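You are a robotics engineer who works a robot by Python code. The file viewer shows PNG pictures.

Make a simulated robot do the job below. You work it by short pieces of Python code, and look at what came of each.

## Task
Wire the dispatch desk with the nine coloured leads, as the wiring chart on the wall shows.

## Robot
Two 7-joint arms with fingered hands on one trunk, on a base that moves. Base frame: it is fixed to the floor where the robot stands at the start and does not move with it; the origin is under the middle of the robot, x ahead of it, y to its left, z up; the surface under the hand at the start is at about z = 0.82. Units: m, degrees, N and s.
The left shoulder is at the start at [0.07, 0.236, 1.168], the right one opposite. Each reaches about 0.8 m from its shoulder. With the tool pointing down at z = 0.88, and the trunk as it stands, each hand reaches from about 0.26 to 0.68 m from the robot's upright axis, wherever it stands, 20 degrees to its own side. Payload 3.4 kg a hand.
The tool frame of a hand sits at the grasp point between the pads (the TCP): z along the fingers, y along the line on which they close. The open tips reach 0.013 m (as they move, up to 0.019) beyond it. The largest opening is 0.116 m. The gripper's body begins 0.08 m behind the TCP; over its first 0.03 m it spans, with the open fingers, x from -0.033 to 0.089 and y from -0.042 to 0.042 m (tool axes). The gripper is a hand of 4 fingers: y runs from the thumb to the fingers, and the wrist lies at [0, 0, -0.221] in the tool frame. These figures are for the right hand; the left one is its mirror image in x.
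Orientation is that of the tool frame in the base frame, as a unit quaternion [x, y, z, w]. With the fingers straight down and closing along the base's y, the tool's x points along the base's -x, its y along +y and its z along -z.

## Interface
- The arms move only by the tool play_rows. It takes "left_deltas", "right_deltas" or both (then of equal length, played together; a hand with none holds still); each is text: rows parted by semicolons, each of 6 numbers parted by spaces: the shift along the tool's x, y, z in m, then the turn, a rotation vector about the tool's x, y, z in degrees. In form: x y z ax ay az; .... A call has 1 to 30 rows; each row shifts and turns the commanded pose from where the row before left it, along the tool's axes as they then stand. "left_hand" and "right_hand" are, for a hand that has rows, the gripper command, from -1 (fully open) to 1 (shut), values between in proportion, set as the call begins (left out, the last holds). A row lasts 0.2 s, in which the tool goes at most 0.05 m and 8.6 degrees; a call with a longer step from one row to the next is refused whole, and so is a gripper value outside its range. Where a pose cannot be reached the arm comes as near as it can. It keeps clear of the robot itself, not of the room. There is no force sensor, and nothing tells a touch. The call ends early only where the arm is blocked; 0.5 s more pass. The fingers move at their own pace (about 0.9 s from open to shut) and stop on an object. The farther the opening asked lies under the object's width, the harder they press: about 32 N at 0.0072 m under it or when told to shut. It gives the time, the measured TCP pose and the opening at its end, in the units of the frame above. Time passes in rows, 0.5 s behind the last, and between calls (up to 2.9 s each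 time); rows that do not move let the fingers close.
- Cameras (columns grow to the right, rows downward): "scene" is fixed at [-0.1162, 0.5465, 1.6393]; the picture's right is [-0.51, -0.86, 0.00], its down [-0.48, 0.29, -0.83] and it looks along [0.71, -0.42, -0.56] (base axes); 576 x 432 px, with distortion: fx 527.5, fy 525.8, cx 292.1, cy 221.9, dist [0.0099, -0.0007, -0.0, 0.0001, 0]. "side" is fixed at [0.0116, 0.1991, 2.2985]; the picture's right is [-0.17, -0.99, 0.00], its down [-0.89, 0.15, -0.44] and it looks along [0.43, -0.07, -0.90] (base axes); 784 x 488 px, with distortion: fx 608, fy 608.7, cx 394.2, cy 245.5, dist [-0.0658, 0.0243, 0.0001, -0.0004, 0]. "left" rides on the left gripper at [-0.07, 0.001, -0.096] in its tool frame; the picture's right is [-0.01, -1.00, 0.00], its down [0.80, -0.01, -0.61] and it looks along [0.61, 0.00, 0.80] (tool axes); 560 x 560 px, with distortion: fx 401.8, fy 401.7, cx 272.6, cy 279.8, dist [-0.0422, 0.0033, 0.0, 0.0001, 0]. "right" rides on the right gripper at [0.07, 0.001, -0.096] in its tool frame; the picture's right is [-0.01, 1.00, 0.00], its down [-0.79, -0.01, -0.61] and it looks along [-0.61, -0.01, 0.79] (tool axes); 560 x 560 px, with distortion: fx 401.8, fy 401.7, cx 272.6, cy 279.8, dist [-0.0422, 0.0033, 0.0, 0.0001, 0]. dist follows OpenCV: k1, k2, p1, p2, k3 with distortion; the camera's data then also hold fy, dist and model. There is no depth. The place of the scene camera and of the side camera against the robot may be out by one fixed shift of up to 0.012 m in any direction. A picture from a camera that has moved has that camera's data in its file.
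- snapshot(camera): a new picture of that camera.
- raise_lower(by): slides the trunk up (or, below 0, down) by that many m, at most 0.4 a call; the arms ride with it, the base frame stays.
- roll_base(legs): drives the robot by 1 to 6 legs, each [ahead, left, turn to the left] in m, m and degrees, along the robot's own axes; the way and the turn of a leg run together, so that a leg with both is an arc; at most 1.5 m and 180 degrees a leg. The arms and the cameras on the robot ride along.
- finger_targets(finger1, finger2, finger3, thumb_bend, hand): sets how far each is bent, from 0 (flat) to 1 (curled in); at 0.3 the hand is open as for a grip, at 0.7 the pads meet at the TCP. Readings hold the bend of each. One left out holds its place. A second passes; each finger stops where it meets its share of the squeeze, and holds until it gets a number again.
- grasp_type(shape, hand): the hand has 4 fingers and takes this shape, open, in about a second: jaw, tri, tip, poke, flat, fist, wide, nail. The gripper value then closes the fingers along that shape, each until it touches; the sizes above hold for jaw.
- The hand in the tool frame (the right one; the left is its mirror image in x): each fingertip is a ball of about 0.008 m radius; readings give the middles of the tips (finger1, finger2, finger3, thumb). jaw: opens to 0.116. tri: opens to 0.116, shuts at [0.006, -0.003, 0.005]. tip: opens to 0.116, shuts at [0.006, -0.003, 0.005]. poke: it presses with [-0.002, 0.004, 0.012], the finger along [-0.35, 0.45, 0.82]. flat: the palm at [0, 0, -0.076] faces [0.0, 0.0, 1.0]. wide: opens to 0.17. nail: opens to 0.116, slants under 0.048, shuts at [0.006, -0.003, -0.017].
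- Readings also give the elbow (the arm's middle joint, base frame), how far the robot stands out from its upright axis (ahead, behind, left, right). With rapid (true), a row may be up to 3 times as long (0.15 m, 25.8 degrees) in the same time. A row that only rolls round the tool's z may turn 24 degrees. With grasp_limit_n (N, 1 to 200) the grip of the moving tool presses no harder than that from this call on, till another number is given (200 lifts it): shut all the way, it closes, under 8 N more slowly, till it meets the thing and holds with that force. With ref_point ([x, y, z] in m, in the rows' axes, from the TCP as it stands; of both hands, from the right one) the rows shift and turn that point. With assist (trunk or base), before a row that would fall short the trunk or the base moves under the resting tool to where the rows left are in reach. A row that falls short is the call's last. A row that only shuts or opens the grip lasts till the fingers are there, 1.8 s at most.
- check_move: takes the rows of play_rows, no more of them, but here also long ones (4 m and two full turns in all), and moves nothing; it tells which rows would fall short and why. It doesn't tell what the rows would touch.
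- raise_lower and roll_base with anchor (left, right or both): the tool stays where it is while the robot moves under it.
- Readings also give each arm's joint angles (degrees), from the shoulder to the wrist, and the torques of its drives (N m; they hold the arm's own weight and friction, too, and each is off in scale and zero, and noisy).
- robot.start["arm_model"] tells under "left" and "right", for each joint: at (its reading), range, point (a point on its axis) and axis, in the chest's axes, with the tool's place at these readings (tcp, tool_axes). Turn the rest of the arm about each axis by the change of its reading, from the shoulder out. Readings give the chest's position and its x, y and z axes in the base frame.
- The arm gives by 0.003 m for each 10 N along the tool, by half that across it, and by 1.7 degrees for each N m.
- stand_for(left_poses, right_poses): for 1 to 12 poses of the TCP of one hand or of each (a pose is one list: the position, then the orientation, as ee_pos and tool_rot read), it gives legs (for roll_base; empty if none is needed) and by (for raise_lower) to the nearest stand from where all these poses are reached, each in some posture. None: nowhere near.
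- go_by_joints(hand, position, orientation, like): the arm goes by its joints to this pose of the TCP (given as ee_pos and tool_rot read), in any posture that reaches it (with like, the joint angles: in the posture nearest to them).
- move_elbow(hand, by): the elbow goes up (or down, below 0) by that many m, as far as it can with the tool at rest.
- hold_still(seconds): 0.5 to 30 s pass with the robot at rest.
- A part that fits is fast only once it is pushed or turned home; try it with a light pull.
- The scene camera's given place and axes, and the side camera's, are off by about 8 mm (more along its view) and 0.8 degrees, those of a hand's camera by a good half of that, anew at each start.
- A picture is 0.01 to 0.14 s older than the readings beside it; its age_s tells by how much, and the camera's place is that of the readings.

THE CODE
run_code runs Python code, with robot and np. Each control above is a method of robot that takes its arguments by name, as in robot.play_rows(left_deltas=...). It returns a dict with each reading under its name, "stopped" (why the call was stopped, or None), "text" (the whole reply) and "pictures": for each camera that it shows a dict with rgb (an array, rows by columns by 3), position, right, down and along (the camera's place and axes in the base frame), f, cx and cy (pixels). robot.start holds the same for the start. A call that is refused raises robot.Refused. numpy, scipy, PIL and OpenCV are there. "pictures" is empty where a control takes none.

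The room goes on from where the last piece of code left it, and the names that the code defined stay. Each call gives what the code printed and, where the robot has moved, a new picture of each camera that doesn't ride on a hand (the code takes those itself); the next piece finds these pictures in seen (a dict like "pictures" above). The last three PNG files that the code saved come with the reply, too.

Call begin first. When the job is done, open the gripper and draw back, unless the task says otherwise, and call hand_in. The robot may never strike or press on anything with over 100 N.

Request:
begin()

```text
The code runs in /workdir/runs/start0.
clock: 0.0
left_ee_pos: [0.3536, 0.3178, 1.1482]
left_tool_rot: [0.0, 1.0, -0.001, -0.001]
left_gripper_width: 0.1158
left_shape: jaw
left_bend: [0.3, 0.3, 0.3, 0.3]
left_fingertips: [[-0.0187, 0.065, 0.0052], [0.0189, 0.0664, 0.0043], [0.0191, -0.0664, 0.0047], [-0.0185, -0.0655, 0.005]]
left_joint angles: [130.6, 75.2, -95.1, 116.1, -64.1, 115.3, -43.6]
left_joint torques: [4.9, -5.32, 4.73, -1.07, 0.0, -0.03, 0.01]
left_elbow: [0.147, 0.4922, 1.2306]
right_ee_pos: [0.5248, -0.0415, 1.1536]
right_tool_rot: [0.0, 1.0, -0.001, -0.001]
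right_gripper_width: 0.1159
right_shape: jaw
right_bend: [0.3, 0.3, 0.3, 0.3]
right_fingertips: [[0.0193, 0.0657, 0.0054], [-0.0181, 0.0664, 0.0054], [-0.0184, -0.0654, 0.0056], [0.0182, -0.066, 0.0052]]
right_joint angles: [104.4, 7.4, -70.7, 57.4, 91.1, -115.3, -37.3]
right_joint torques: [18.75, 1.15, 3.3, -0.77, 0.01, 0.05, 0.09]
right_elbow: [0.3334, -0.2462, 1.2486]
trunk travel left (down, up): [-0.675, 0.265]
robot x, y, heading: [0.0025, -0.0008, 0.2]
stands out: [0.576, 0.263, 0.56, 0.318]
chest position: [0.0031, 0.0013, 1.1683]
chest axes: [[1.0, 0.0, -0.0027], [0.0, 1.0, -0.0012], [0.0027, 0.0012, 1.0]]
at 0 s; pictures: scene, side
```

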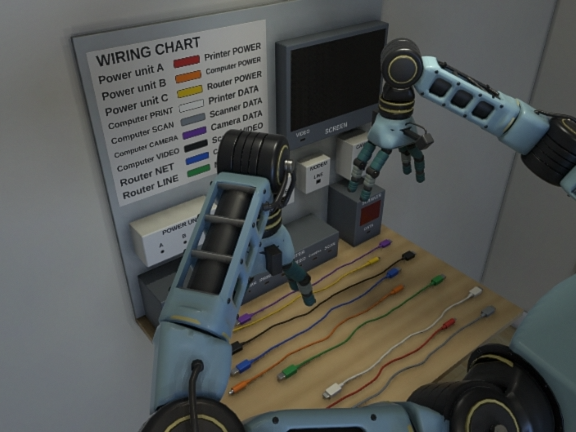

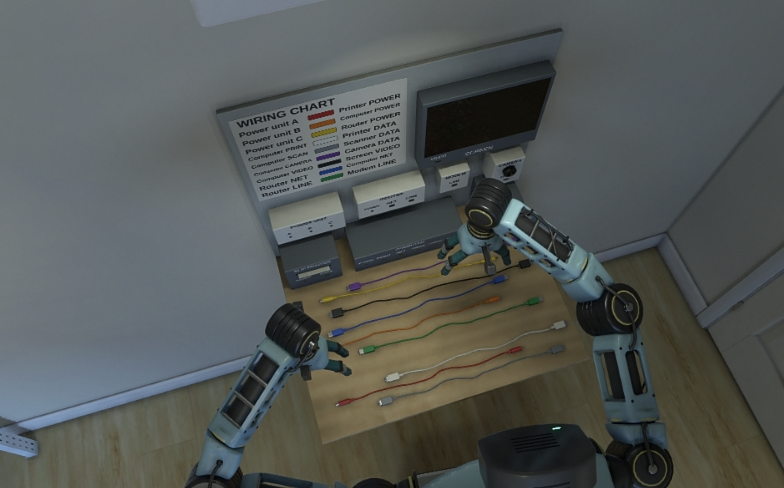

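```python
import numpy as np, cv2
from PIL import Image
print(robot.start.keys())
print(robot.start['arm_model'])
for c in ['scene','side']:
    p=robot.start['pictures'][c]
    print(c,{k:v for k,v in p.items() if k!='rgb'})
r=robot.snapshot(camera='left'); print(r.keys()); print(r['text'])
L=r['pictures']['left']
print({k:v for k,v in L.items() if k!='rgb'})
r=robot.snapshot(camera='right'); R_=r['pictures']['right']
Image.fromarray(np.hstack([L['rgb'],R_['rgb']])).save('a.png')
s=robot.start['pictures']['side']['rgb']
Image.fromarray(s[20:460,200:620]).resize((1260,1320),Image.LANCZOS).save('b.png')
s=robot.start['pictures']['scene']['rgb']
Image.fromarray(s).resize((1440,1080),Image.LANCZOS).save('c.png')
```

```text
dict_keys(['stopped', 'text', 'clock', 'left_ee_pos', 'left_tool_rot', 'left_gripper_width', 'left_shape', 'left_bend', 'left_fingertips', 'left_joint angles', 'left_joint torques', 'left_elbow', 'right_ee_pos', 'right_tool_rot', 'right_gripper_width', 'right_shape', 'right_bend', 'right_fingertips', 'right_joint angles', 'right_joint torques', 'right_elbow', 'trunk travel left (down, up)', 'robot x, y, heading', 'stands out', 'chest position', 'chest axes', 'pictures', 'arm_model'])
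{'left': {'at': [130.6, 75.16, -95.15, 116.12, -64.14, 115.29, -43.64], 'range': [[-66.0, 170.0], [-23.0, 147.0], [-147.0, 147.0], [2.0, 144.0], [-164.0, 164.0], [-115.0, 115.0], [-172.0, 172.0]], 'point': [[0.0669, 0.1678, 0.0005], [0.0669, 0.2347, 0.0006], [0.0828, 0.314, 0.0144], [0.1425, 0.4917, 0.0627], [0.2179, 0.4497, 0.1157], [0.3463, 0.3145, 0.2043], [0.3465, 0.3146, 0.1493]], 'axis': [[0.0, -1.0, -0.0012], [-0.6528, -0.0009, 0.7575], [-0.194, -0.9664, -0.1684], [0.5845, 0.024, -0.811], [-0.622, 0.6551, -0.4289], [0.7238, 0.69, 0.0042], [-0.0043, -0.0015, 1.0]], 'slides': [False, False, False, False, False, False, False], 'tcp': [0.3472, 0.3148, -0.0172], 'tool_axes': [[-1.0, 0.0001, -0.0043], [0.0001, 1.0, 0.0015], [0.0043, 0.0015, -1.0]]}, 'right': {'at': [104.41, 7.36, -70.71, 57.37, 91.13, -115.27, -37.3], 'range': [[-66.0, 170.0], [-23.0, 147.0], [-147.0, 147.0], [2.0, 144.0], [-164.0, 164.0], [-115.0, 115.0], [-172.0, 172.0]], 'point': [[0.0669, -0.1706, 0.0001], [0.0669, -0.2375, 0.0], [0.1456, -0.248, 0.0204], [0.3304, -0.2458, 0.0782], [0.4061, -0.1936, 0.1206], [0.5188, -0.0452, 0.2094], [0.519, -0.0451, 0.1544]], 'axis': [[0.0, -1.0, -0.0012], [0.2515, 0.0012, -0.9679], [0.9599, -0.1284, 0.2492], [-0.2783, -0.3287, 0.9025], [0.5461, 0.7188, 0.4302], [0.7955, -0.606, 0.0026], [0.0043, 0.0014, -1.0]], 'slides': [False, False, False, False, False, False, False], 'tcp': [0.5198, -0.0449, -0.012], 'tool_axes': [[-1.0, 0.0001, -0.0043], [0.0, 1.0, 0.0014], [0.0043, 0.0014, -1.0]]}}
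scene {'position': array([-0.1162,  0.5465,  1.6393]), 'right': array([-0.5111, -0.8595,  0.    ]), 'down': array([-0.4818,  0.2865, -0.8281]), 'along': array([ 0.7118, -0.4232, -0.5606]), 'f': 527.5, 'cx': 292.1, 'cy': 221.9, 'fy': 525.8, 'dist': array([ 0.0099, -0.0007, -0.    ,  0.0001,  0.    ]), 'model': 'radial', 'age_s': 0.125}
side {'position': array([0.0116, 0.1991, 2.2985]), 'right': array([-0.1715, -0.9852,  0.    ]), 'down': array([-0.886 ,  0.1543, -0.4372]), 'along': array([ 0.4307, -0.075 , -0.8994]), 'f': 608.0, 'cx': 394.2, 'cy': 245.5, 'fy': 608.7, 'dist': array([-0.0658,  0.0243,  0.0001, -0.0004,  0.    ]), 'model': 'radial', 'age_s': 0.095}
dict_keys(['stopped', 'text', 'taken', 'pictures'])
taken
{'position': array([0.4235, 0.3172, 1.244 ]), 'right': array([ 0.0095, -1.    ,  0.0012]), 'down': array([-0.7946, -0.0068,  0.6071]), 'along': array([-0.607 , -0.0068, -0.7947]), 'f': 401.8, 'cx': 272.6, 'cy': 279.8, 'fy': 401.7, 'dist': array([-0.0422,  0.0033,  0.    ,  0.0001,  0.    ]), 'model': 'radial', 'age_s': 0.041}
at 0 s; pictures: a.png, b.png, c.png
```

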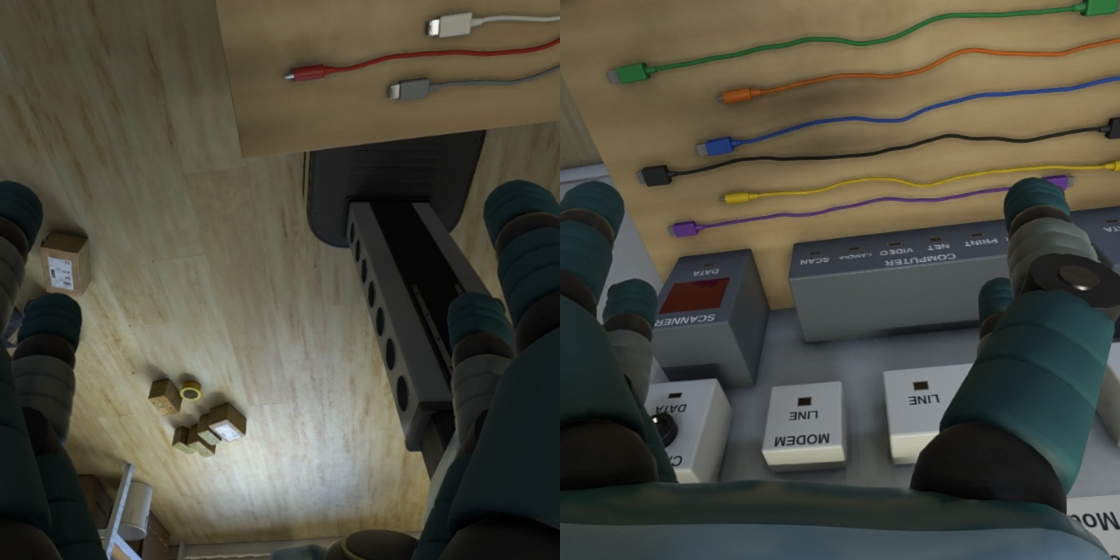

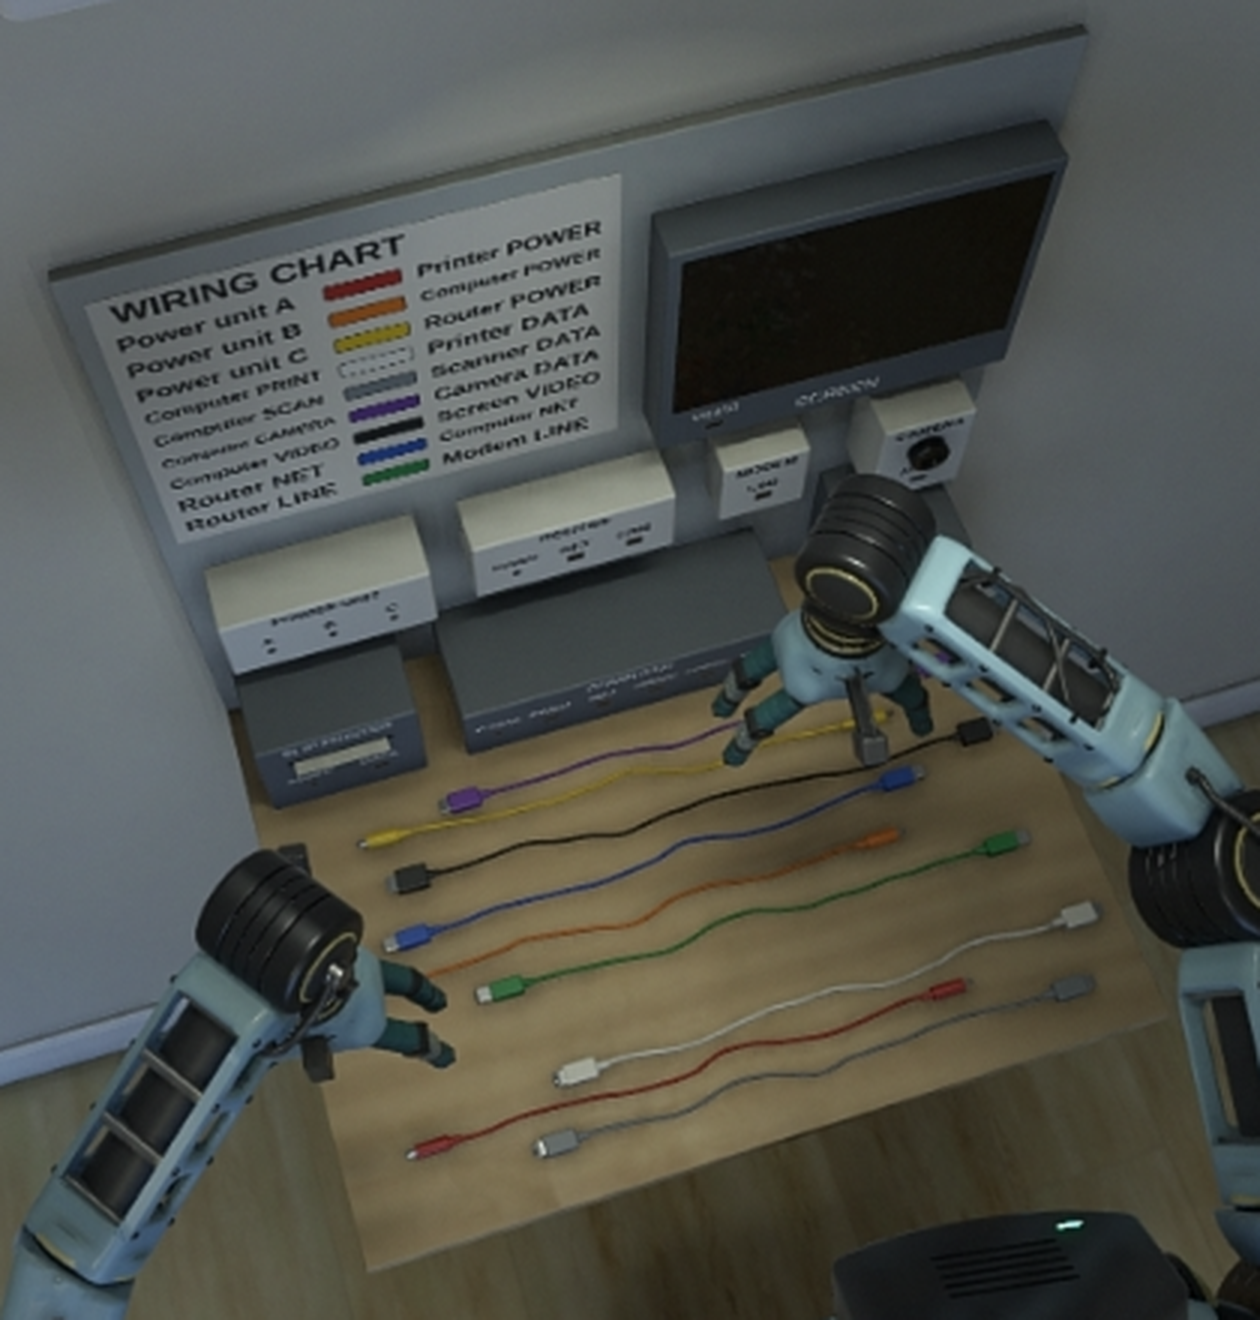

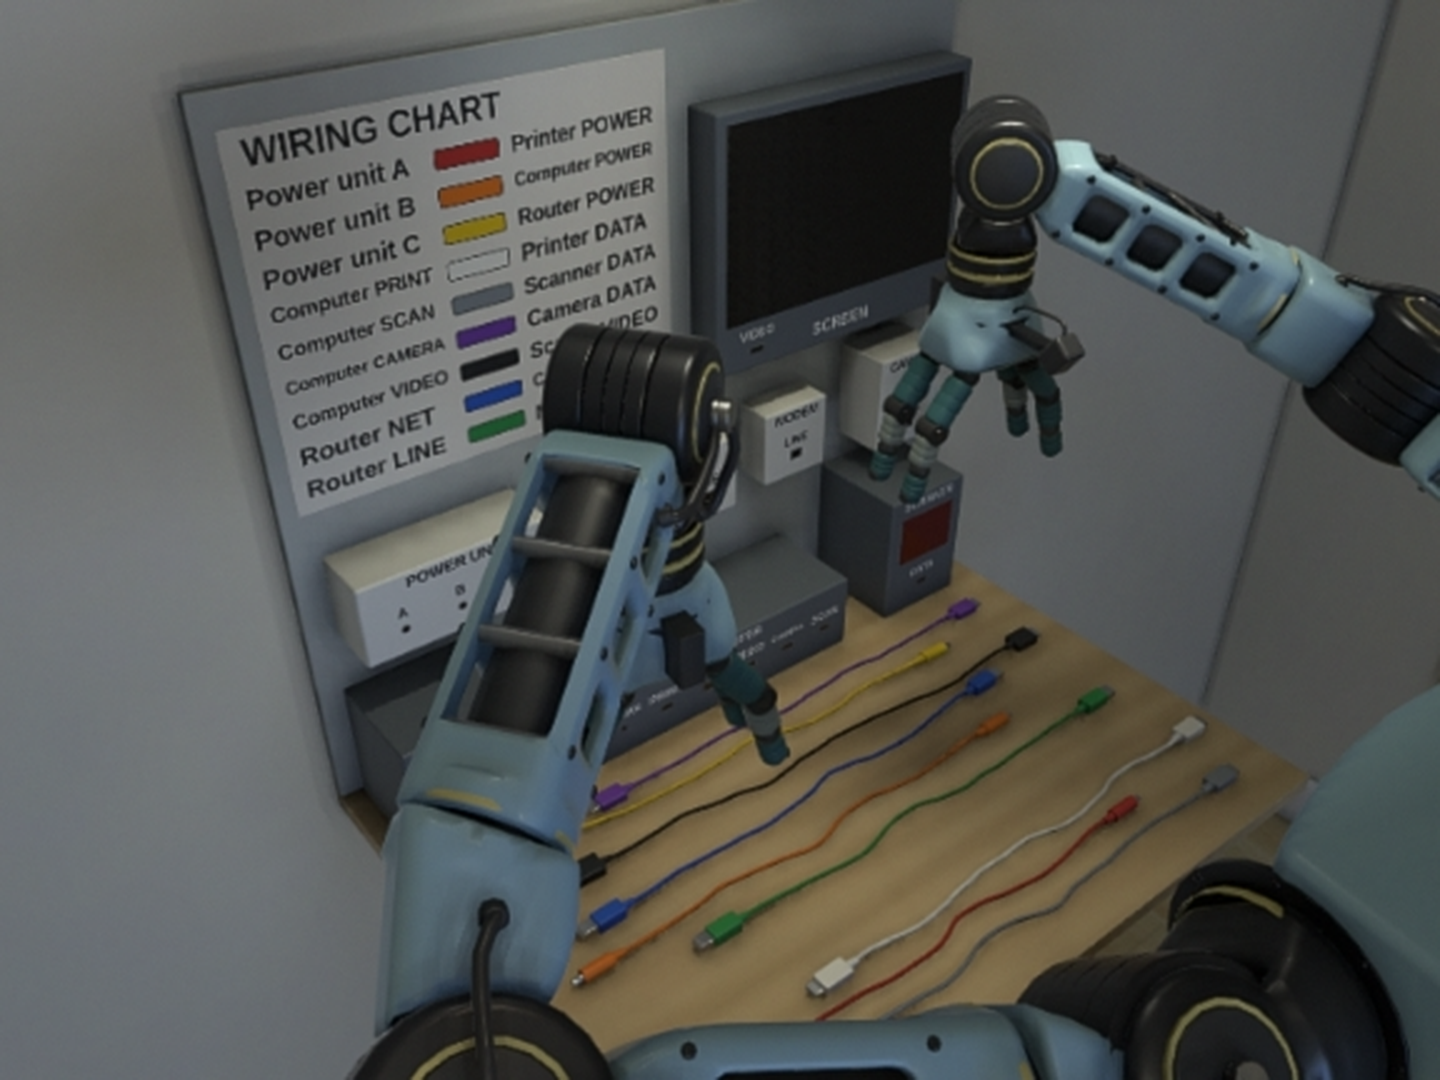

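```python
import time, pickle
from scipy.spatial.transform import Rotation as Rot, Slerp
np.set_printoptions(precision=4,suppress=True,linewidth=160)
def camK(c):
    return np.array([[c['f'],0,c['cx']],[0,c.get('fy',c['f']),c['cy']],[0,0,1.]])
def camR(c):
    M=np.array([c['right'],c['down'],c['along']],float)
    U,_,Vt=np.linalg.svd(M); return U@Vt
def proj(c,P):
    P=np.atleast_2d(np.array(P,float)); Q=(P-c['position'])@camR(c).T
    uv,_=cv2.projectPoints(Q,np.zeros(3),np.zeros(3),camK(c),np.array(c['dist'],float))
    return uv.reshape(-1,2).squeeze()
def ray(c,uv):
    n=cv2.undistortPoints(np.array(uv,float).reshape(-1,1,2),camK(c),np.array(c['dist'],float)).reshape(-1,2)
    d=np.c_[n,np.ones(len(n))]@camR(c); d/=np.linalg.norm(d,axis=1)[:,None]
    return d.squeeze()
def onz(c,uv,z):
    d=np.atleast_2d(ray(c,uv)); t=(z-c['position'][2])/d[:,2]
    return (c['position']+d*t[:,None]).squeeze()
def onplane(c,uv,p0,n):
    d=np.atleast_2d(ray(c,uv)); t=((np.array(p0)-c['position'])@n)/(d@n)
    return (c['position']+d*t[:,None]).squeeze()
def tri(obs):
    A=np.zeros((3,3));b=np.zeros(3)
    for c,uv in obs:
        d=ray(c,uv); M=np.eye(3)-np.outer(d,d); A+=M; b+=M@c['position']
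    P=np.linalg.solve(A,b)
    return P,[float(np.round(np.linalg.norm(proj(c,P)-uv),1)) for c,uv in obs]
SC0=robot.start['pictures']['scene']; SD0=robot.start['pictures']['side']
def sd(u,v): return (np.array([u,v])+0.5)/3-0.5+[200,20]
def sc(u,v): return (np.array([u,v])+0.5)/2.5-0.5
pairs={'PU_A':((271,650),(406,629)),'PU_B':((333,633),(462,605)),'modem':((763,495),(796,453)),'video':((713,424),(757,349)),
'boardTL':((52,280),(181,93)),'greenL':((506,987),(725,929)),'whiteL':((578,1072),(833,974)),'greyR':((1074,989),(1220,777)),'whiteR':((1079,914),(1188,729)),'blackR':((974,733),(1021,639)),'purpleL':((465,798),(612,797))}
for k,(a,b) in pairs.items():
    print(k,*tri([(SD0,sd(*a)),(SC0,sc(*b))]))
for k,a in {'deskNL':(368,1272),'deskNR':(1166,1020),'deskFL':(229,712),'compL':(470,752),'prL':(277,808),'prR':(425,765)}.items():
    print(k,onz(SD0,sd(*a),0.82))
```

```text
PU_A [0.694  0.3402 1.0253] [5.0, 6.2]
PU_B [0.702  0.2911 1.0242] [5.4, 6.5]
modem [ 0.7742 -0.0709  1.0196] [6.1, 6.3]
video [ 0.7693 -0.0212  1.1412] [5.8, 6.1]
boardTL [0.7556 0.4055 1.4199] [5.2, 6.7]
greenL [0.4525 0.1985 0.8399] [5.5, 7.2]
whiteL [0.3738 0.1522 0.8417] [6.2, 8.3]
greyR [ 0.3791 -0.2673  0.8268] [8.0, 9.7]
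whiteR [ 0.4402 -0.2908  0.8263] [7.2, 8.4]
blackR [ 0.6152 -0.2428  0.8338] [6.8, 7.5]
purpleL [0.6238 0.2085 0.8394] [5.3, 6.5]
deskNL [0.2392 0.3308 0.82  ]
deskNR [ 0.3244 -0.3478  0.82  ]
deskFL [0.7403 0.3944 0.82  ]
compL [0.6648 0.1873 0.82  ]
prL [0.6409 0.3611 0.82  ]
prR [0.6593 0.2282 0.82  ]
at 0 s; pictures: none, as the robot has not moved
```

```python
S=dict(robot.start)
LOG=[]
def upd(r):
    global S
    for k,v in r.items():
        if k not in('pictures',): S[k]=v
    if r.get('stopped'): print('STOPPED:',r['stopped'])
    return r
def pose(h): return np.array(S[h+'_ee_pos'],float),Rot.from_quat(S[h+'_tool_rot'])
R0=Rot.from_matrix(np.diag([-1.,1,-1]))
def ori(h,yaw,tilt,roll=0):
    R=Rot.from_euler('z',yaw,degrees=True)*Rot.from_euler('x',roll,degrees=True)*Rot.from_euler('y',-tilt,degrees=True)*R0
    return R*Rot.from_euler('z',180,degrees=True) if h=='left' else R
def mkrows(p0,r0,wps,step=0.04,astep=7.5,nmin=1):
    rows=[];p=np.array(p0,float);r=r0
    for (p1,r1) in wps:
        p1=np.array(p1,float)
        rv=(r.inv()*r1).as_rotvec()
        n=int(max(nmin,np.ceil(np.linalg.norm(p1-p)/step),np.ceil(np.degrees(np.linalg.norm(rv))/astep)))
        dp=(p1-p)/n
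        for i in range(n):
            rows.append(np.r_[r.inv().apply(dp),np.degrees(rv/n)])
            r=r*Rot.from_rotvec(rv/n)
        p=p1
    return rows
def txt(rows): return '; '.join(' '.join('%.5f'%x for x in r) for r in rows)
def play(h,rows,**kw):
    r=None
    for i in range(0,len(rows),30):
        r=upd(robot.play_rows(**{h+'_deltas':txt(rows[i:i+30])},**kw))
        if r['stopped']: break
    return r
def check(h,wps):
    p,r=pose(h)
    rows=mkrows(p,r,wps,step=10,astep=170)
    return robot.check_move(**{h+'_deltas':txt(rows)})
def snap(c):
    return robot.snapshot(camera=c)['pictures'][c]
def show(imgs,name='a.png',scale=1,flip=False,cols=None):
    ims=[(i['rgb'] if isinstance(i,dict) else i) for i in imgs]
    if flip: ims=[i[::-1,::-1] for i in ims]
    if scale!=1: ims=[cv2.resize(np.ascontiguousarray(i),None,fx=scale,fy=scale,interpolation=cv2.INTER_CUBIC) for i in ims]
    cols=cols or len(ims)
    H=max(i.shape[0] for i in ims);W=max(i.shape[1] for i in ims)
    nr=(len(ims)+cols-1)//cols
    out=np.zeros((H*nr,W*cols,3),np.uint8)
    for k,i in enumerate(ims): out[(k//cols)*H:(k//cols)*H+i.shape[0],(k%cols)*W:(k%cols)*W+i.shape[1]]=i
    Image.fromarray(out).save(name)
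c=check('right',[([0.50,-0.08,1.10],ori('right',7,40))]); print(c)
p,r=pose('right')
r=play('right',mkrows(p,r,[([0.50,-0.08,1.10],ori('right',7,40))])); print(r['text']); print(r['pictures'].keys())
print(S['right_ee_pos'],S['right_tool_rot'])
A=snap('right'); show([A],flip=True,scale=2)
```

```text
{'stopped': None, 'text': 'every row is in reach\nright fingertips at the last pose, as now bent (base frame): [[0.48, -0.018, 1.084], [0.509, -0.014, 1.109], [0.525, -0.145, 1.109], [0.497, -0.149, 1.084]]', 'every row is in reach': '', 'right fingertips at the last pose, as now bent (base frame)': [[0.48, -0.018, 1.084], [0.509, -0.014, 1.109], [0.525, -0.145, 1.109], [0.497, -0.149, 1.084]], 'pictures': {}}
clock: 2.5
left_ee_pos: [0.3536, 0.3176, 1.1485]
left_tool_rot: [0.0, 1.0, -0.001, -0.001]
left_gripper_width: 0.1158
left_shape: jaw
left_bend: [0.3, 0.3, 0.3, 0.3]
left_fingertips: [[-0.0187, 0.065, 0.0052], [0.0189, 0.0664, 0.0043], [0.0191, -0.0664, 0.0047], [-0.0185, -0.0655, 0.005]]
left_joint angles: [130.4, 75.3, -95.3, 116.2, -64.3, 115.1, -43.8]
left_joint torques: [4.84, -5.12, 5.1, -1.07, 0.02, -0.05, -0.01]
left_elbow: [0.1484, 0.4905, 1.2309]
right_ee_pos: [0.5004, -0.0824, 1.0996]
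right_tool_rot: [-0.057, 0.938, 0.023, 0.342]
right_gripper_width: 0.1159
right_shape: jaw
right_bend: [0.3, 0.3, 0.3, 0.3]
right_fingertips: [[0.0193, 0.0657, 0.0054], [-0.0181, 0.0664, 0.0054], [-0.0184, -0.0654, 0.0056], [0.0182, -0.066, 0.0052]]
right_joint angles: [99.9, 41.1, -80.6, 122.0, 66.2, -87.9, -16.7]
right_joint torques: [14.46, 0.83, 4.1, -1.45, -0.37, 0.25, 0.12]
right_elbow: [0.291, -0.3927, 1.2133]
right joints allow a turn about the tool's z of: [210.0, -160.0]
trunk travel left (down, up): [-0.675, 0.265]
robot x, y, heading: [0.0025, -0.0008, 0.2]
stands out: [0.537, 0.263, 0.56, 0.458]
chest position: [0.003, 0.001, 1.1696]
chest axes: [[1.0, 0.0, -0.0022], [0.0, 1.0, -0.0007], [0.0022, 0.0007, 1.0]]
dict_keys([])
[0.5004, -0.0824, 1.0996] [-0.057, 0.938, 0.023, 0.342]
at 2 s; pictures: scene, side, a.png
```

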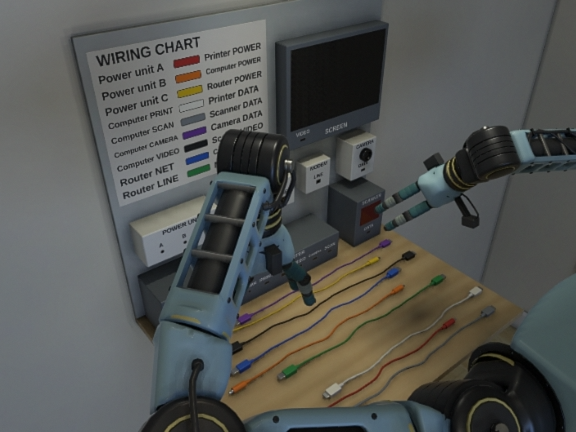

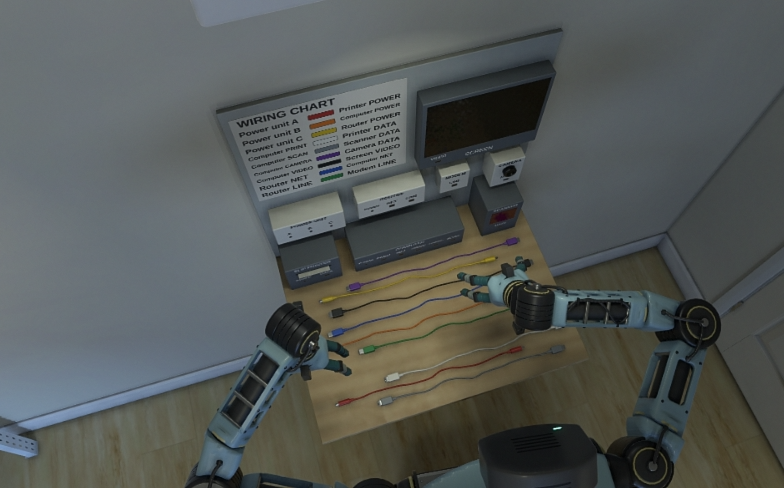

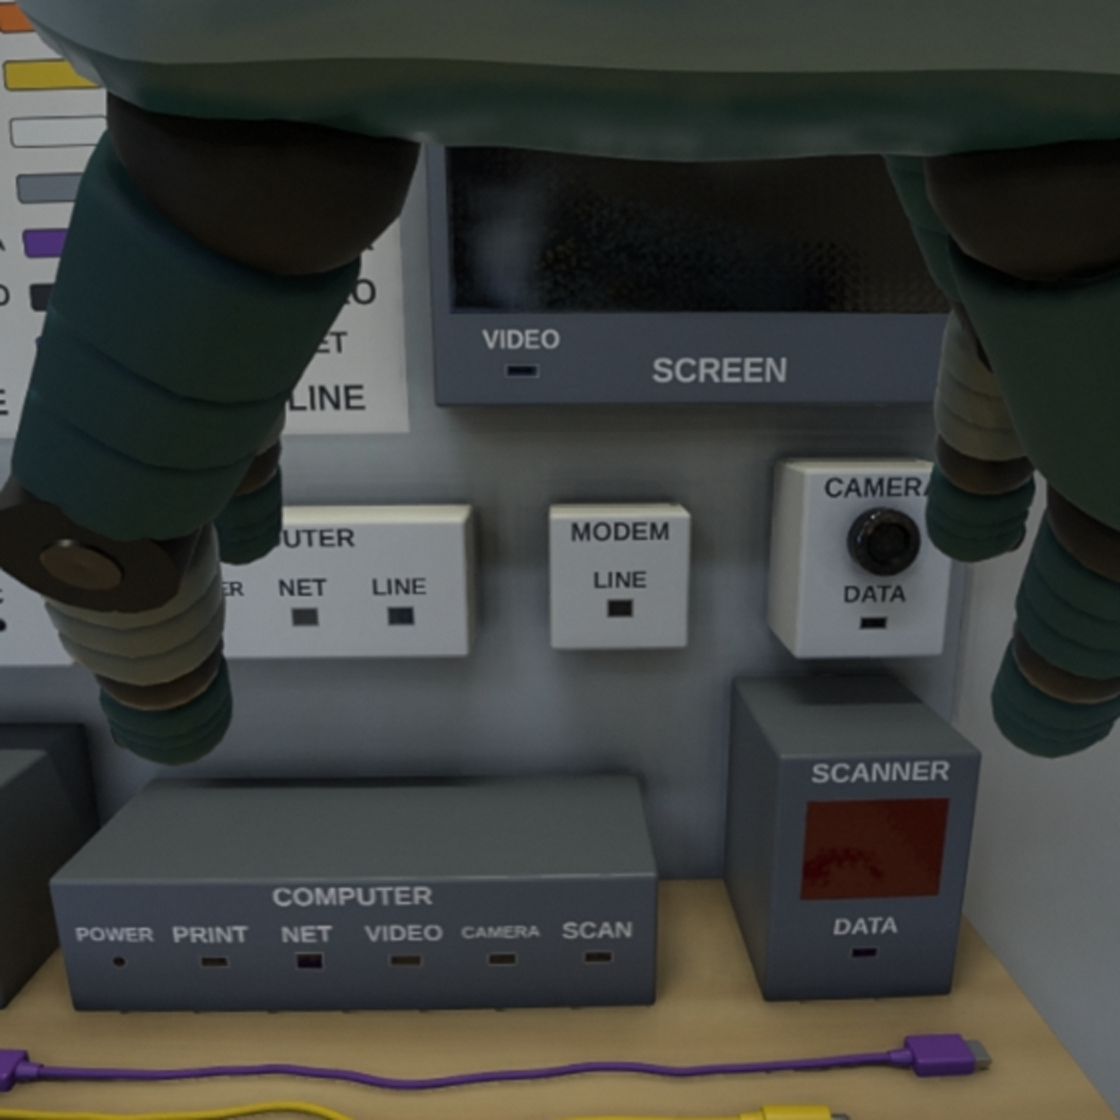

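```python
p,r=pose('left')
for sgn in (1,-1):
    rows=[[0,0,0,0,0,sgn*90]]*2
    print(sgn,robot.check_move(left_deltas=txt(rows))['text'])
ims=[]
for shp in ['tri','tip','nail']:
    r=upd(robot.grasp_type(shape=shp,hand='right')); print(shp,'open',S['right_gripper_width'],S['right_bend'],S['right_fingertips'])
    for g in (0.3,0.65,1.0):
        play('right',[[0]*6]*3,right_hand=g); print('  ',g,S['right_gripper_width'],S['right_bend'],S['right_fingertips'],S['right_ee_pos'])
        if g==0.65: ims.append(snap('right'))
    play('right',[[0]*6]*3,right_hand=-1)
show(ims,flip=True)
```

```text
1 left hand would fall short: row 2 (row 2: joint 6, 7 at its end (1 is at the shoulder); short by 0.002 m and 51.0 degrees; another posture of the arm reaches the last pose; with assist the robot looks for a place from which the rows are in reach)
left fingertips at the last pose, as now bent (base frame): [[0.333, 0.25, 1.144], [0.371, 0.25, 1.144], [0.371, 0.382, 1.144], [0.333, 0.382, 1.144]]
-1 every row is in reach
left fingertips at the last pose, as now bent (base frame): [[0.333, 0.25, 1.144], [0.371, 0.25, 1.144], [0.371, 0.382, 1.144], [0.333, 0.382, 1.144]]
tri open 0.1159 [0.3, 0.3, 0.3, 0.3] [[0.0193, 0.0657, 0.0054], [-0.0181, 0.0664, 0.0054], [-0.0184, -0.0654, 0.0056], [0.0182, -0.066, 0.0052]]
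   0.3 0.0391 [0.56, 0.56, 0.56, 0.56] [[0.0182, 0.0283, 0.0047], [-0.0189, 0.028, 0.0048], [-0.019, -0.0283, 0.005], [0.0195, -0.0278, 0.006]] [0.5003, -0.0824, 1.0996]
   0.65 0.0203 [0.64, 0.64, 0.64, 0.63] [[0.0192, 0.0174, 0.0036], [-0.019, 0.0165, 0.0036], [-0.0196, -0.0174, 0.0033], [0.0193, -0.0168, 0.0041]] [0.5003, -0.0823, 1.0996]
   1.0 0.0002 [0.72, 0.71, 0.72, 0.72] [[0.0187, 0.0041, 0.0036], [-0.0188, 0.0054, 0.0042], [-0.0185, -0.0041, 0.0048], [0.0189, -0.005, 0.0021]] [0.5003, -0.0823, 1.0996]
tip open 0.1158 [0.3, 0.3, 0.3, 0.28] [[0.0195, 0.0665, 0.0038], [-0.0195, 0.0654, 0.0047], [-0.019, -0.066, 0.004], [0.0188, -0.0664, 0.0054]]
   0.3 0.0396 [0.57, 0.56, 0.57, 0.56] [[0.0189, 0.0288, 0.0042], [-0.0186, 0.0283, 0.0051], [-0.0195, -0.0284, 0.0056], [0.0191, -0.0274, 0.0045]] [0.5003, -0.0823, 1.0996]
   0.65 0.0197 [0.64, 0.64, 0.64, 0.63] [[0.019, 0.0171, 0.005], [-0.0185, 0.017, 0.0041], [-0.0192, -0.0173, 0.0053], [0.019, -0.0174, 0.0043]] [0.5003, -0.0824, 1.0996]
   1.0 0.0002 [0.71, 0.72, 0.72, 0.71] [[0.0189, 0.0054, 0.005], [-0.0185, 0.0047, 0.0042], [-0.019, -0.0039, 0.0044], [0.0192, -0.0027, 0.0033]] [0.5003, -0.0824, 1.0996]
nail open 0.1157 [0.3, 0.3, 0.3, 0.3] [[0.019, 0.0661, 0.0052], [-0.019, 0.0663, 0.0044], [-0.0192, -0.0652, 0.0053], [0.0198, -0.0661, 0.0044]]
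   0.3 0.0406 [0.6, 0.6, 0.61, 0.48] [[0.0185, 0.0262, -0.0155], [-0.0188, 0.0262, -0.0147], [-0.0193, -0.0259, -0.0155], [0.0187, -0.0268, -0.015]] [0.5003, -0.0824, 1.0996]
   0.65 0.0203 [0.69, 0.69, 0.68, 0.48] [[0.0183, 0.0194, -0.0187], [-0.0182, 0.0175, -0.0176], [-0.0189, -0.018, -0.0175], [0.0188, -0.0184, -0.0171]] [0.5003, -0.0824, 1.0996]
   1.0 0.0002 [0.77, 0.77, 0.78, 0.57] [[0.0194, 0.0047, -0.0189], [-0.0195, 0.005, -0.0197], [-0.0188, -0.0039, -0.0191], [0.019, -0.004, -0.0195]] [0.5003, -0.0823, 1.0996]
at 25 s; pictures: scene, side, a.png
```

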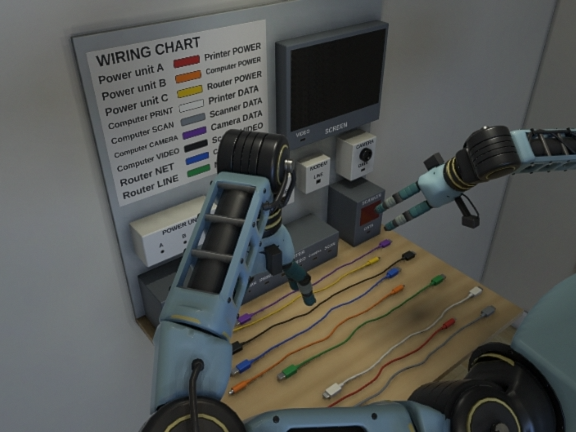

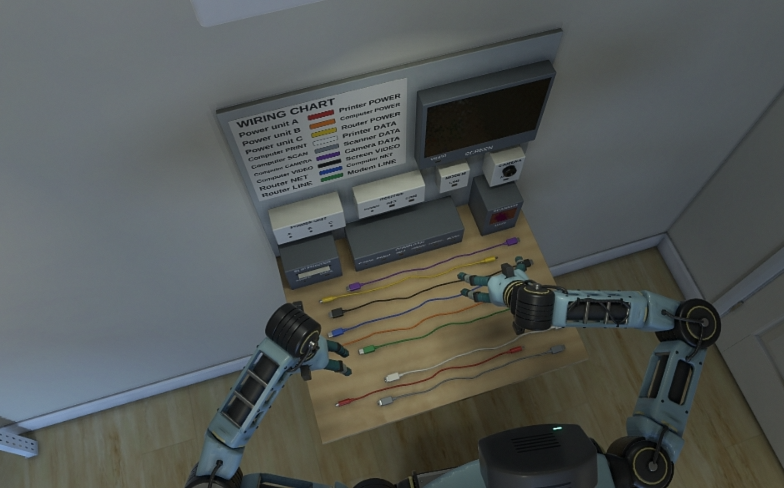

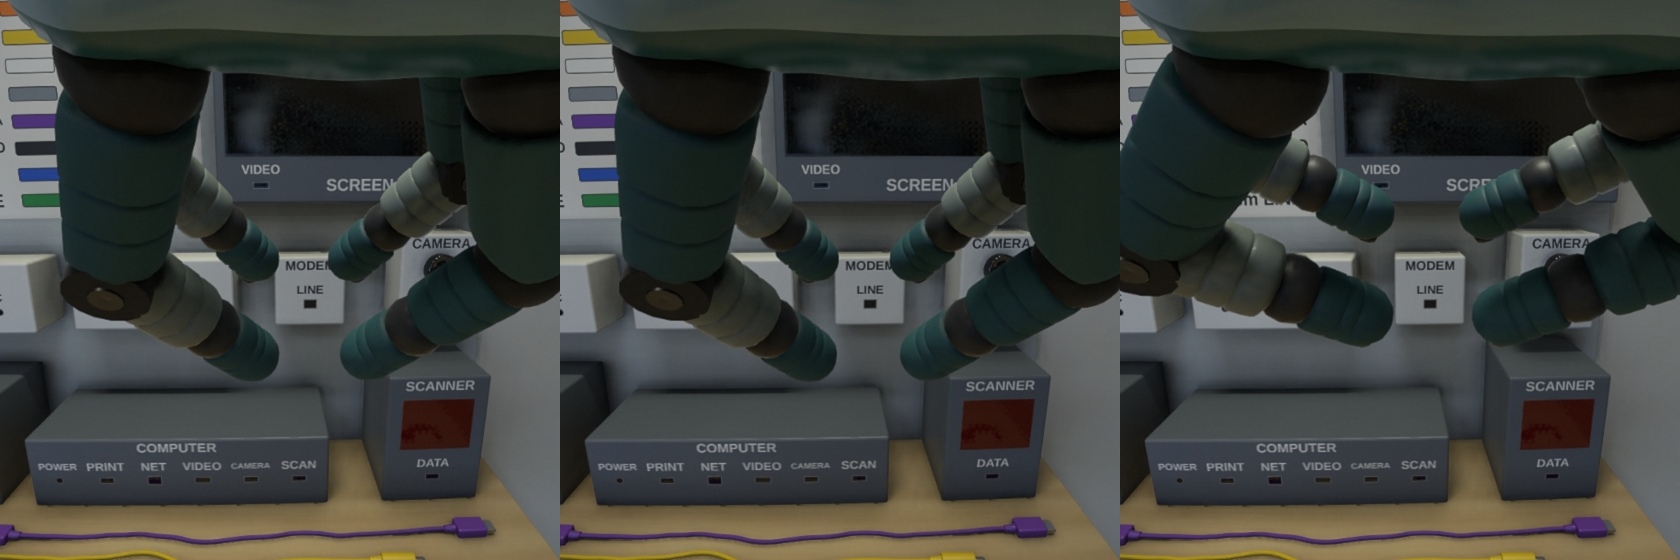

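```python
upd(robot.grasp_type(shape='jaw',hand='right'))
ims=[]
for b in (0.0,0.1,0.2,0.4,0.5,0.6,0.65):
    r=upd(robot.finger_targets(finger1=b,finger2=b,finger3=b,thumb_bend=b,hand='right'))
    print(b,S['right_bend'],S['right_gripper_width'],S['right_fingertips'])
r=upd(robot.finger_targets(finger1=0.6,finger2=0,finger3=0,thumb_bend=0.6,hand='right')); print(r['text'])
ims.append(snap('right'))
r=upd(robot.finger_targets(finger1=0,finger2=0.6,finger3=0.6,thumb_bend=0,hand='right')); print(S['right_bend'],S['right_gripper_width'],S['right_fingertips'])
ims.append(snap('right'))
show(ims,flip=True)
```

```text
0.0 [0.0, 0.0, 0.0, 0.05] 0.1688 [[0.0185, 0.0925, -0.0118], [-0.0198, 0.0918, -0.0109], [-0.0188, -0.0921, -0.0113], [0.019, -0.0924, -0.0101]]
0.1 [0.1, 0.1, 0.1, 0.15] 0.1529 [[0.0192, 0.0843, -0.005], [-0.0196, 0.0843, -0.0045], [-0.0196, -0.0831, -0.0051], [0.0192, -0.0841, -0.0053]]
0.2 [0.2, 0.19, 0.2, 0.16] 0.1365 [[0.019, 0.0772, -0.0003], [-0.0192, 0.0766, 0.0008], [-0.019, -0.0761, -0.0001], [0.0192, -0.0763, -0.0001]]
0.4 [0.39, 0.38, 0.39, 0.39] 0.0896 [[0.0189, 0.0533, 0.005], [-0.0185, 0.0552, 0.0052], [-0.0189, -0.0533, 0.0051], [0.0197, -0.052, 0.0054]]
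0.5 [0.49, 0.5, 0.5, 0.5] 0.0603 [[0.0194, 0.0381, 0.0049], [-0.0191, 0.0383, 0.0049], [-0.0186, -0.038, 0.0053], [0.0199, -0.037, 0.0049]]
0.6 [0.59, 0.6, 0.6, 0.6] 0.0307 [[0.0192, 0.022, 0.0049], [-0.0183, 0.0233, 0.0045], [-0.0197, -0.0231, 0.0056], [0.0191, -0.0227, 0.0055]]
0.65 [0.65, 0.65, 0.65, 0.65] 0.016 [[0.0199, 0.016, 0.0047], [-0.0189, 0.0149, 0.0049], [-0.0188, -0.0154, 0.0045], [0.019, -0.0161, 0.0048]]
clock: 34.1
left_ee_pos: [0.3536, 0.3176, 1.1485]
left_tool_rot: [0.0, 1.0, -0.001, -0.001]
left_gripper_width: 0.1158
left_shape: jaw
left_bend: [0.3, 0.3, 0.3, 0.3]
left_fingertips: [[-0.0187, 0.065, 0.0052], [0.0189, 0.0664, 0.0043], [0.0191, -0.0664, 0.0047], [-0.0185, -0.0655, 0.005]]
left_joint angles: [130.4, 75.3, -95.3, 116.2, -64.3, 115.1, -43.8]
left_joint torques: [5.16, -5.15, 5.05, -1.05, 0.0, -0.05, -0.09]
left_elbow: [0.1484, 0.4905, 1.2309]
right_ee_pos: [0.5003, -0.0824, 1.0996]
right_tool_rot: [-0.057, 0.938, 0.023, 0.342]
right_gripper_width: 0.0299
right_shape: fingers
right_bend: [0.6, 0.21, 0.21, 0.61]
right_fingertips: [[0.019, 0.0226, 0.0049], [-0.0187, 0.0754, -0.0007], [-0.0189, -0.0749, -0.0007], [0.0189, -0.0218, 0.0048]]
right_joint angles: [99.9, 41.0, -80.6, 122.0, 66.2, -87.9, -16.7]
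right_joint torques: [14.27, 0.49, 4.01, -2.04, -0.41, 0.22, 0.25]
right_elbow: [0.291, -0.3927, 1.2133]
trunk travel left (down, up): [-0.675, 0.265]
robot x, y, heading: [0.0025, -0.0008, 0.2]
stands out: [0.534, 0.263, 0.56, 0.458]
chest position: [0.0031, 0.001, 1.1696]
chest axes: [[1.0, 0.0, -0.0023], [0.0, 1.0, -0.0007], [0.0023, 0.0007, 1.0]]
[0.19, 0.56, 0.56, 0.0] 0.1542 [[0.0192, 0.0775, -0.0013], [-0.0192, 0.0281, 0.0073], [-0.0191, -0.0282, 0.0075], [0.0194, -0.0921, -0.0106]]
at 35 s; pictures: scene, side, a.png
```

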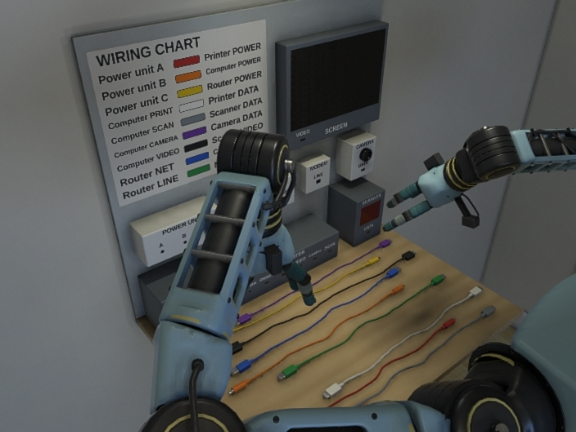

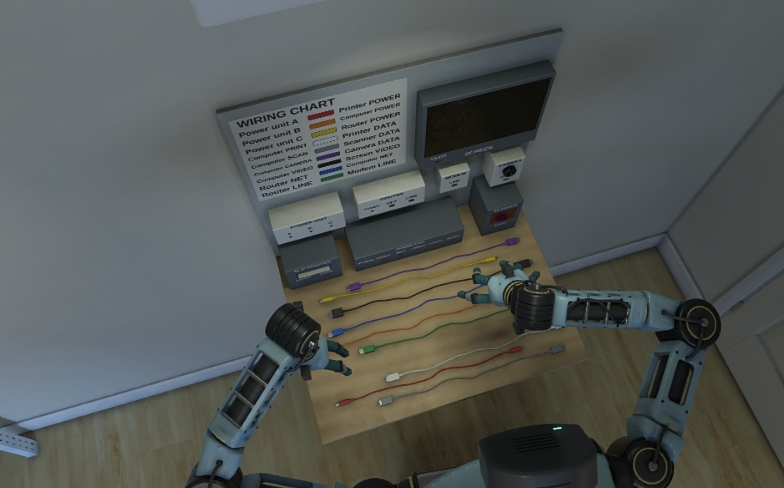

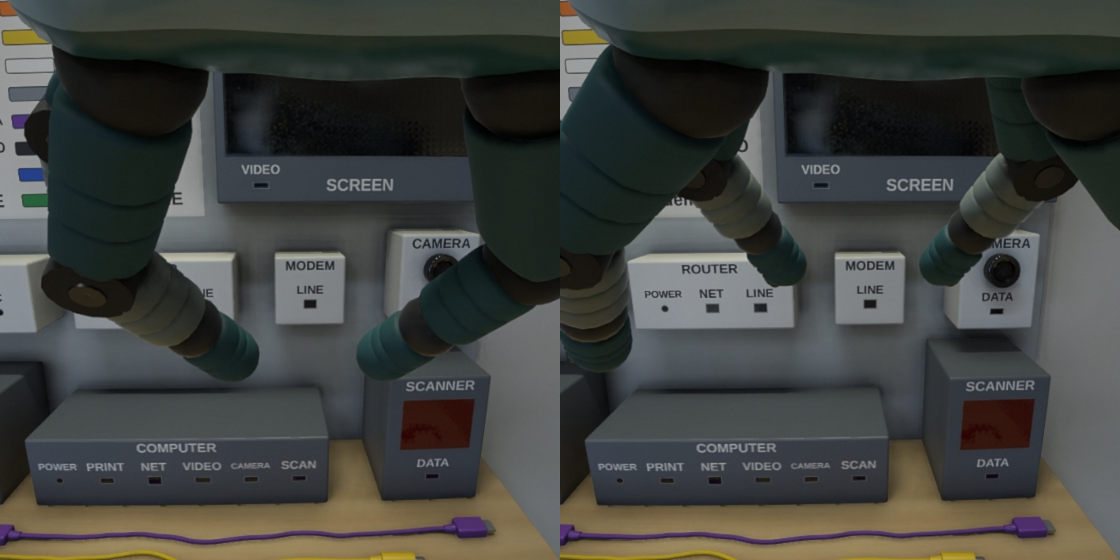

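```python
upd(robot.grasp_type(shape='jaw',hand='right'))
r=upd(robot.raise_lower(by=0.08))
print(S['left_ee_pos'],S['right_ee_pos'],S['chest position'])
p,rr=pose('left')
rows=mkrows(p,rr,[(p,rr*Rot.from_euler('z',-90,degrees=True))],astep=20)
r=play('left',rows); print(S['left_joint angles'],S['left_ee_pos'])
A=snap('left')
p,rr=pose('left')
print(check('left',[([0.22,0.50,1.0],ori('left',-90,30))])['text'])
show([A],flip=True,scale=1.5)
```

```text
[0.3546, 0.3175, 1.228] [0.5004, -0.0827, 1.1792] [0.0018, 0.0011, 1.246]
[133.3, 75.1, -97.8, 116.0, -63.5, 114.9, 46.3] [0.3522, 0.3171, 1.2284]
every row is in reach
left fingertips at the last pose, as now bent (base frame): [[0.154, 0.515, 0.987], [0.154, 0.482, 1.006], [0.286, 0.481, 1.006], [0.286, 0.514, 0.987]]
at 40 s; pictures: scene, side, a.png
```

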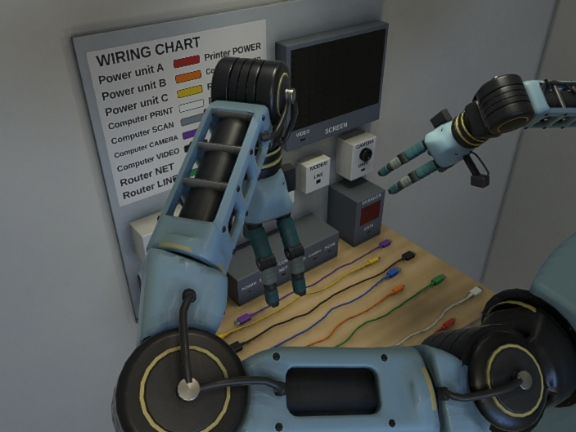

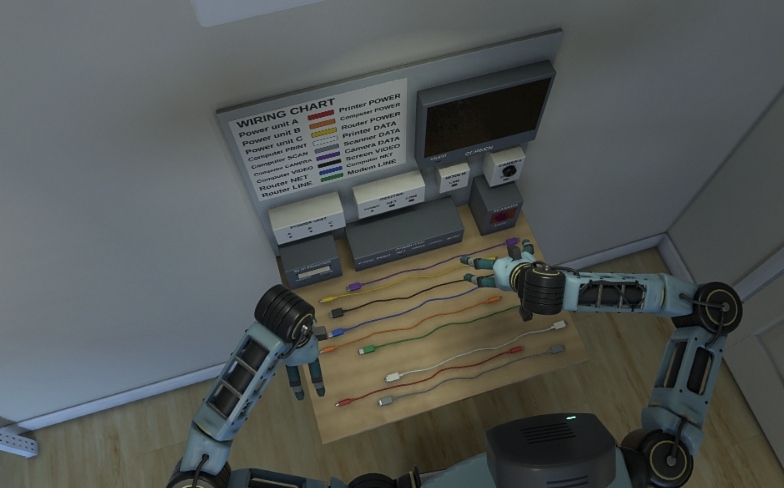

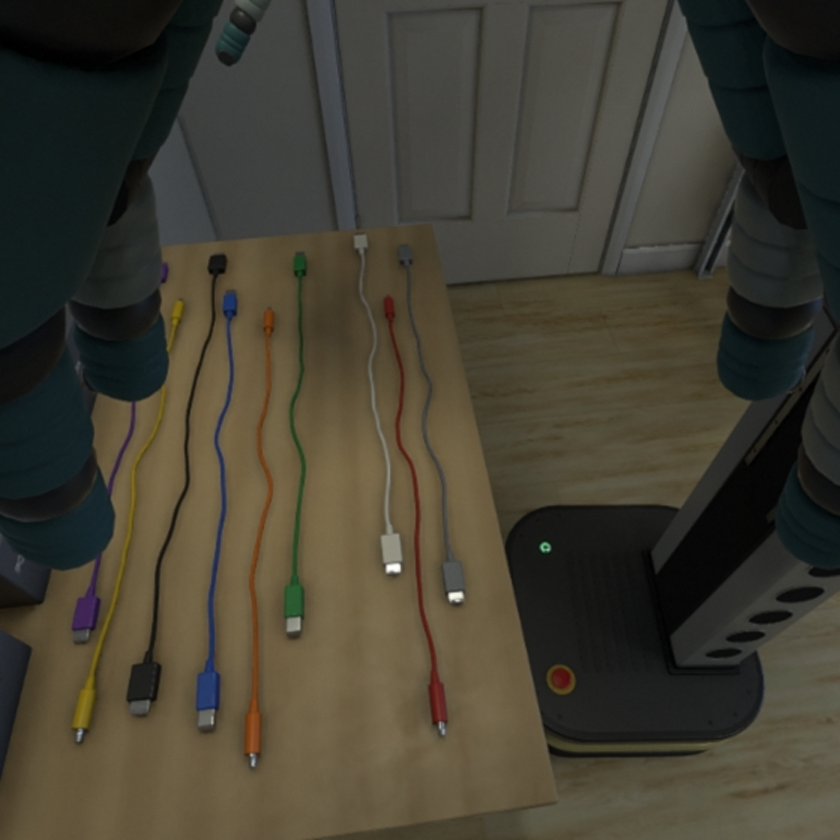

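```python
p,rr=pose('left')
wp=[([0.25,0.55,1.10],ori('left',-70,5)),([0.20,0.58,0.88],ori('left',-55,12))]
print(check('left',wp)['text'])
r=play('left',mkrows(p,rr,wp)); print(S['left_joint angles'],S['left_ee_pos'])
A=snap('left');show([A],flip=True,scale=1.5)
```

```text
left hand would fall short: row 1, 2 (row 1: joint 1, 6 at its end (1 is at the shoulder); short by 0.224 m and 16.0 degrees; another posture of the arm reaches the last pose; with assist the robot looks for a place from which the rows are in reach)
left fingertips at the last pose, as now bent (base frame): [[0.137, 0.558, 0.873], [0.158, 0.527, 0.88], [0.266, 0.602, 0.881], [0.245, 0.633, 0.873]]
[159.4, 88.2, -126.9, 121.0, -69.6, 115.5, 41.4] [0.3319, 0.3669, 1.2006]
at 42 s; pictures: scene, side, a.png
```

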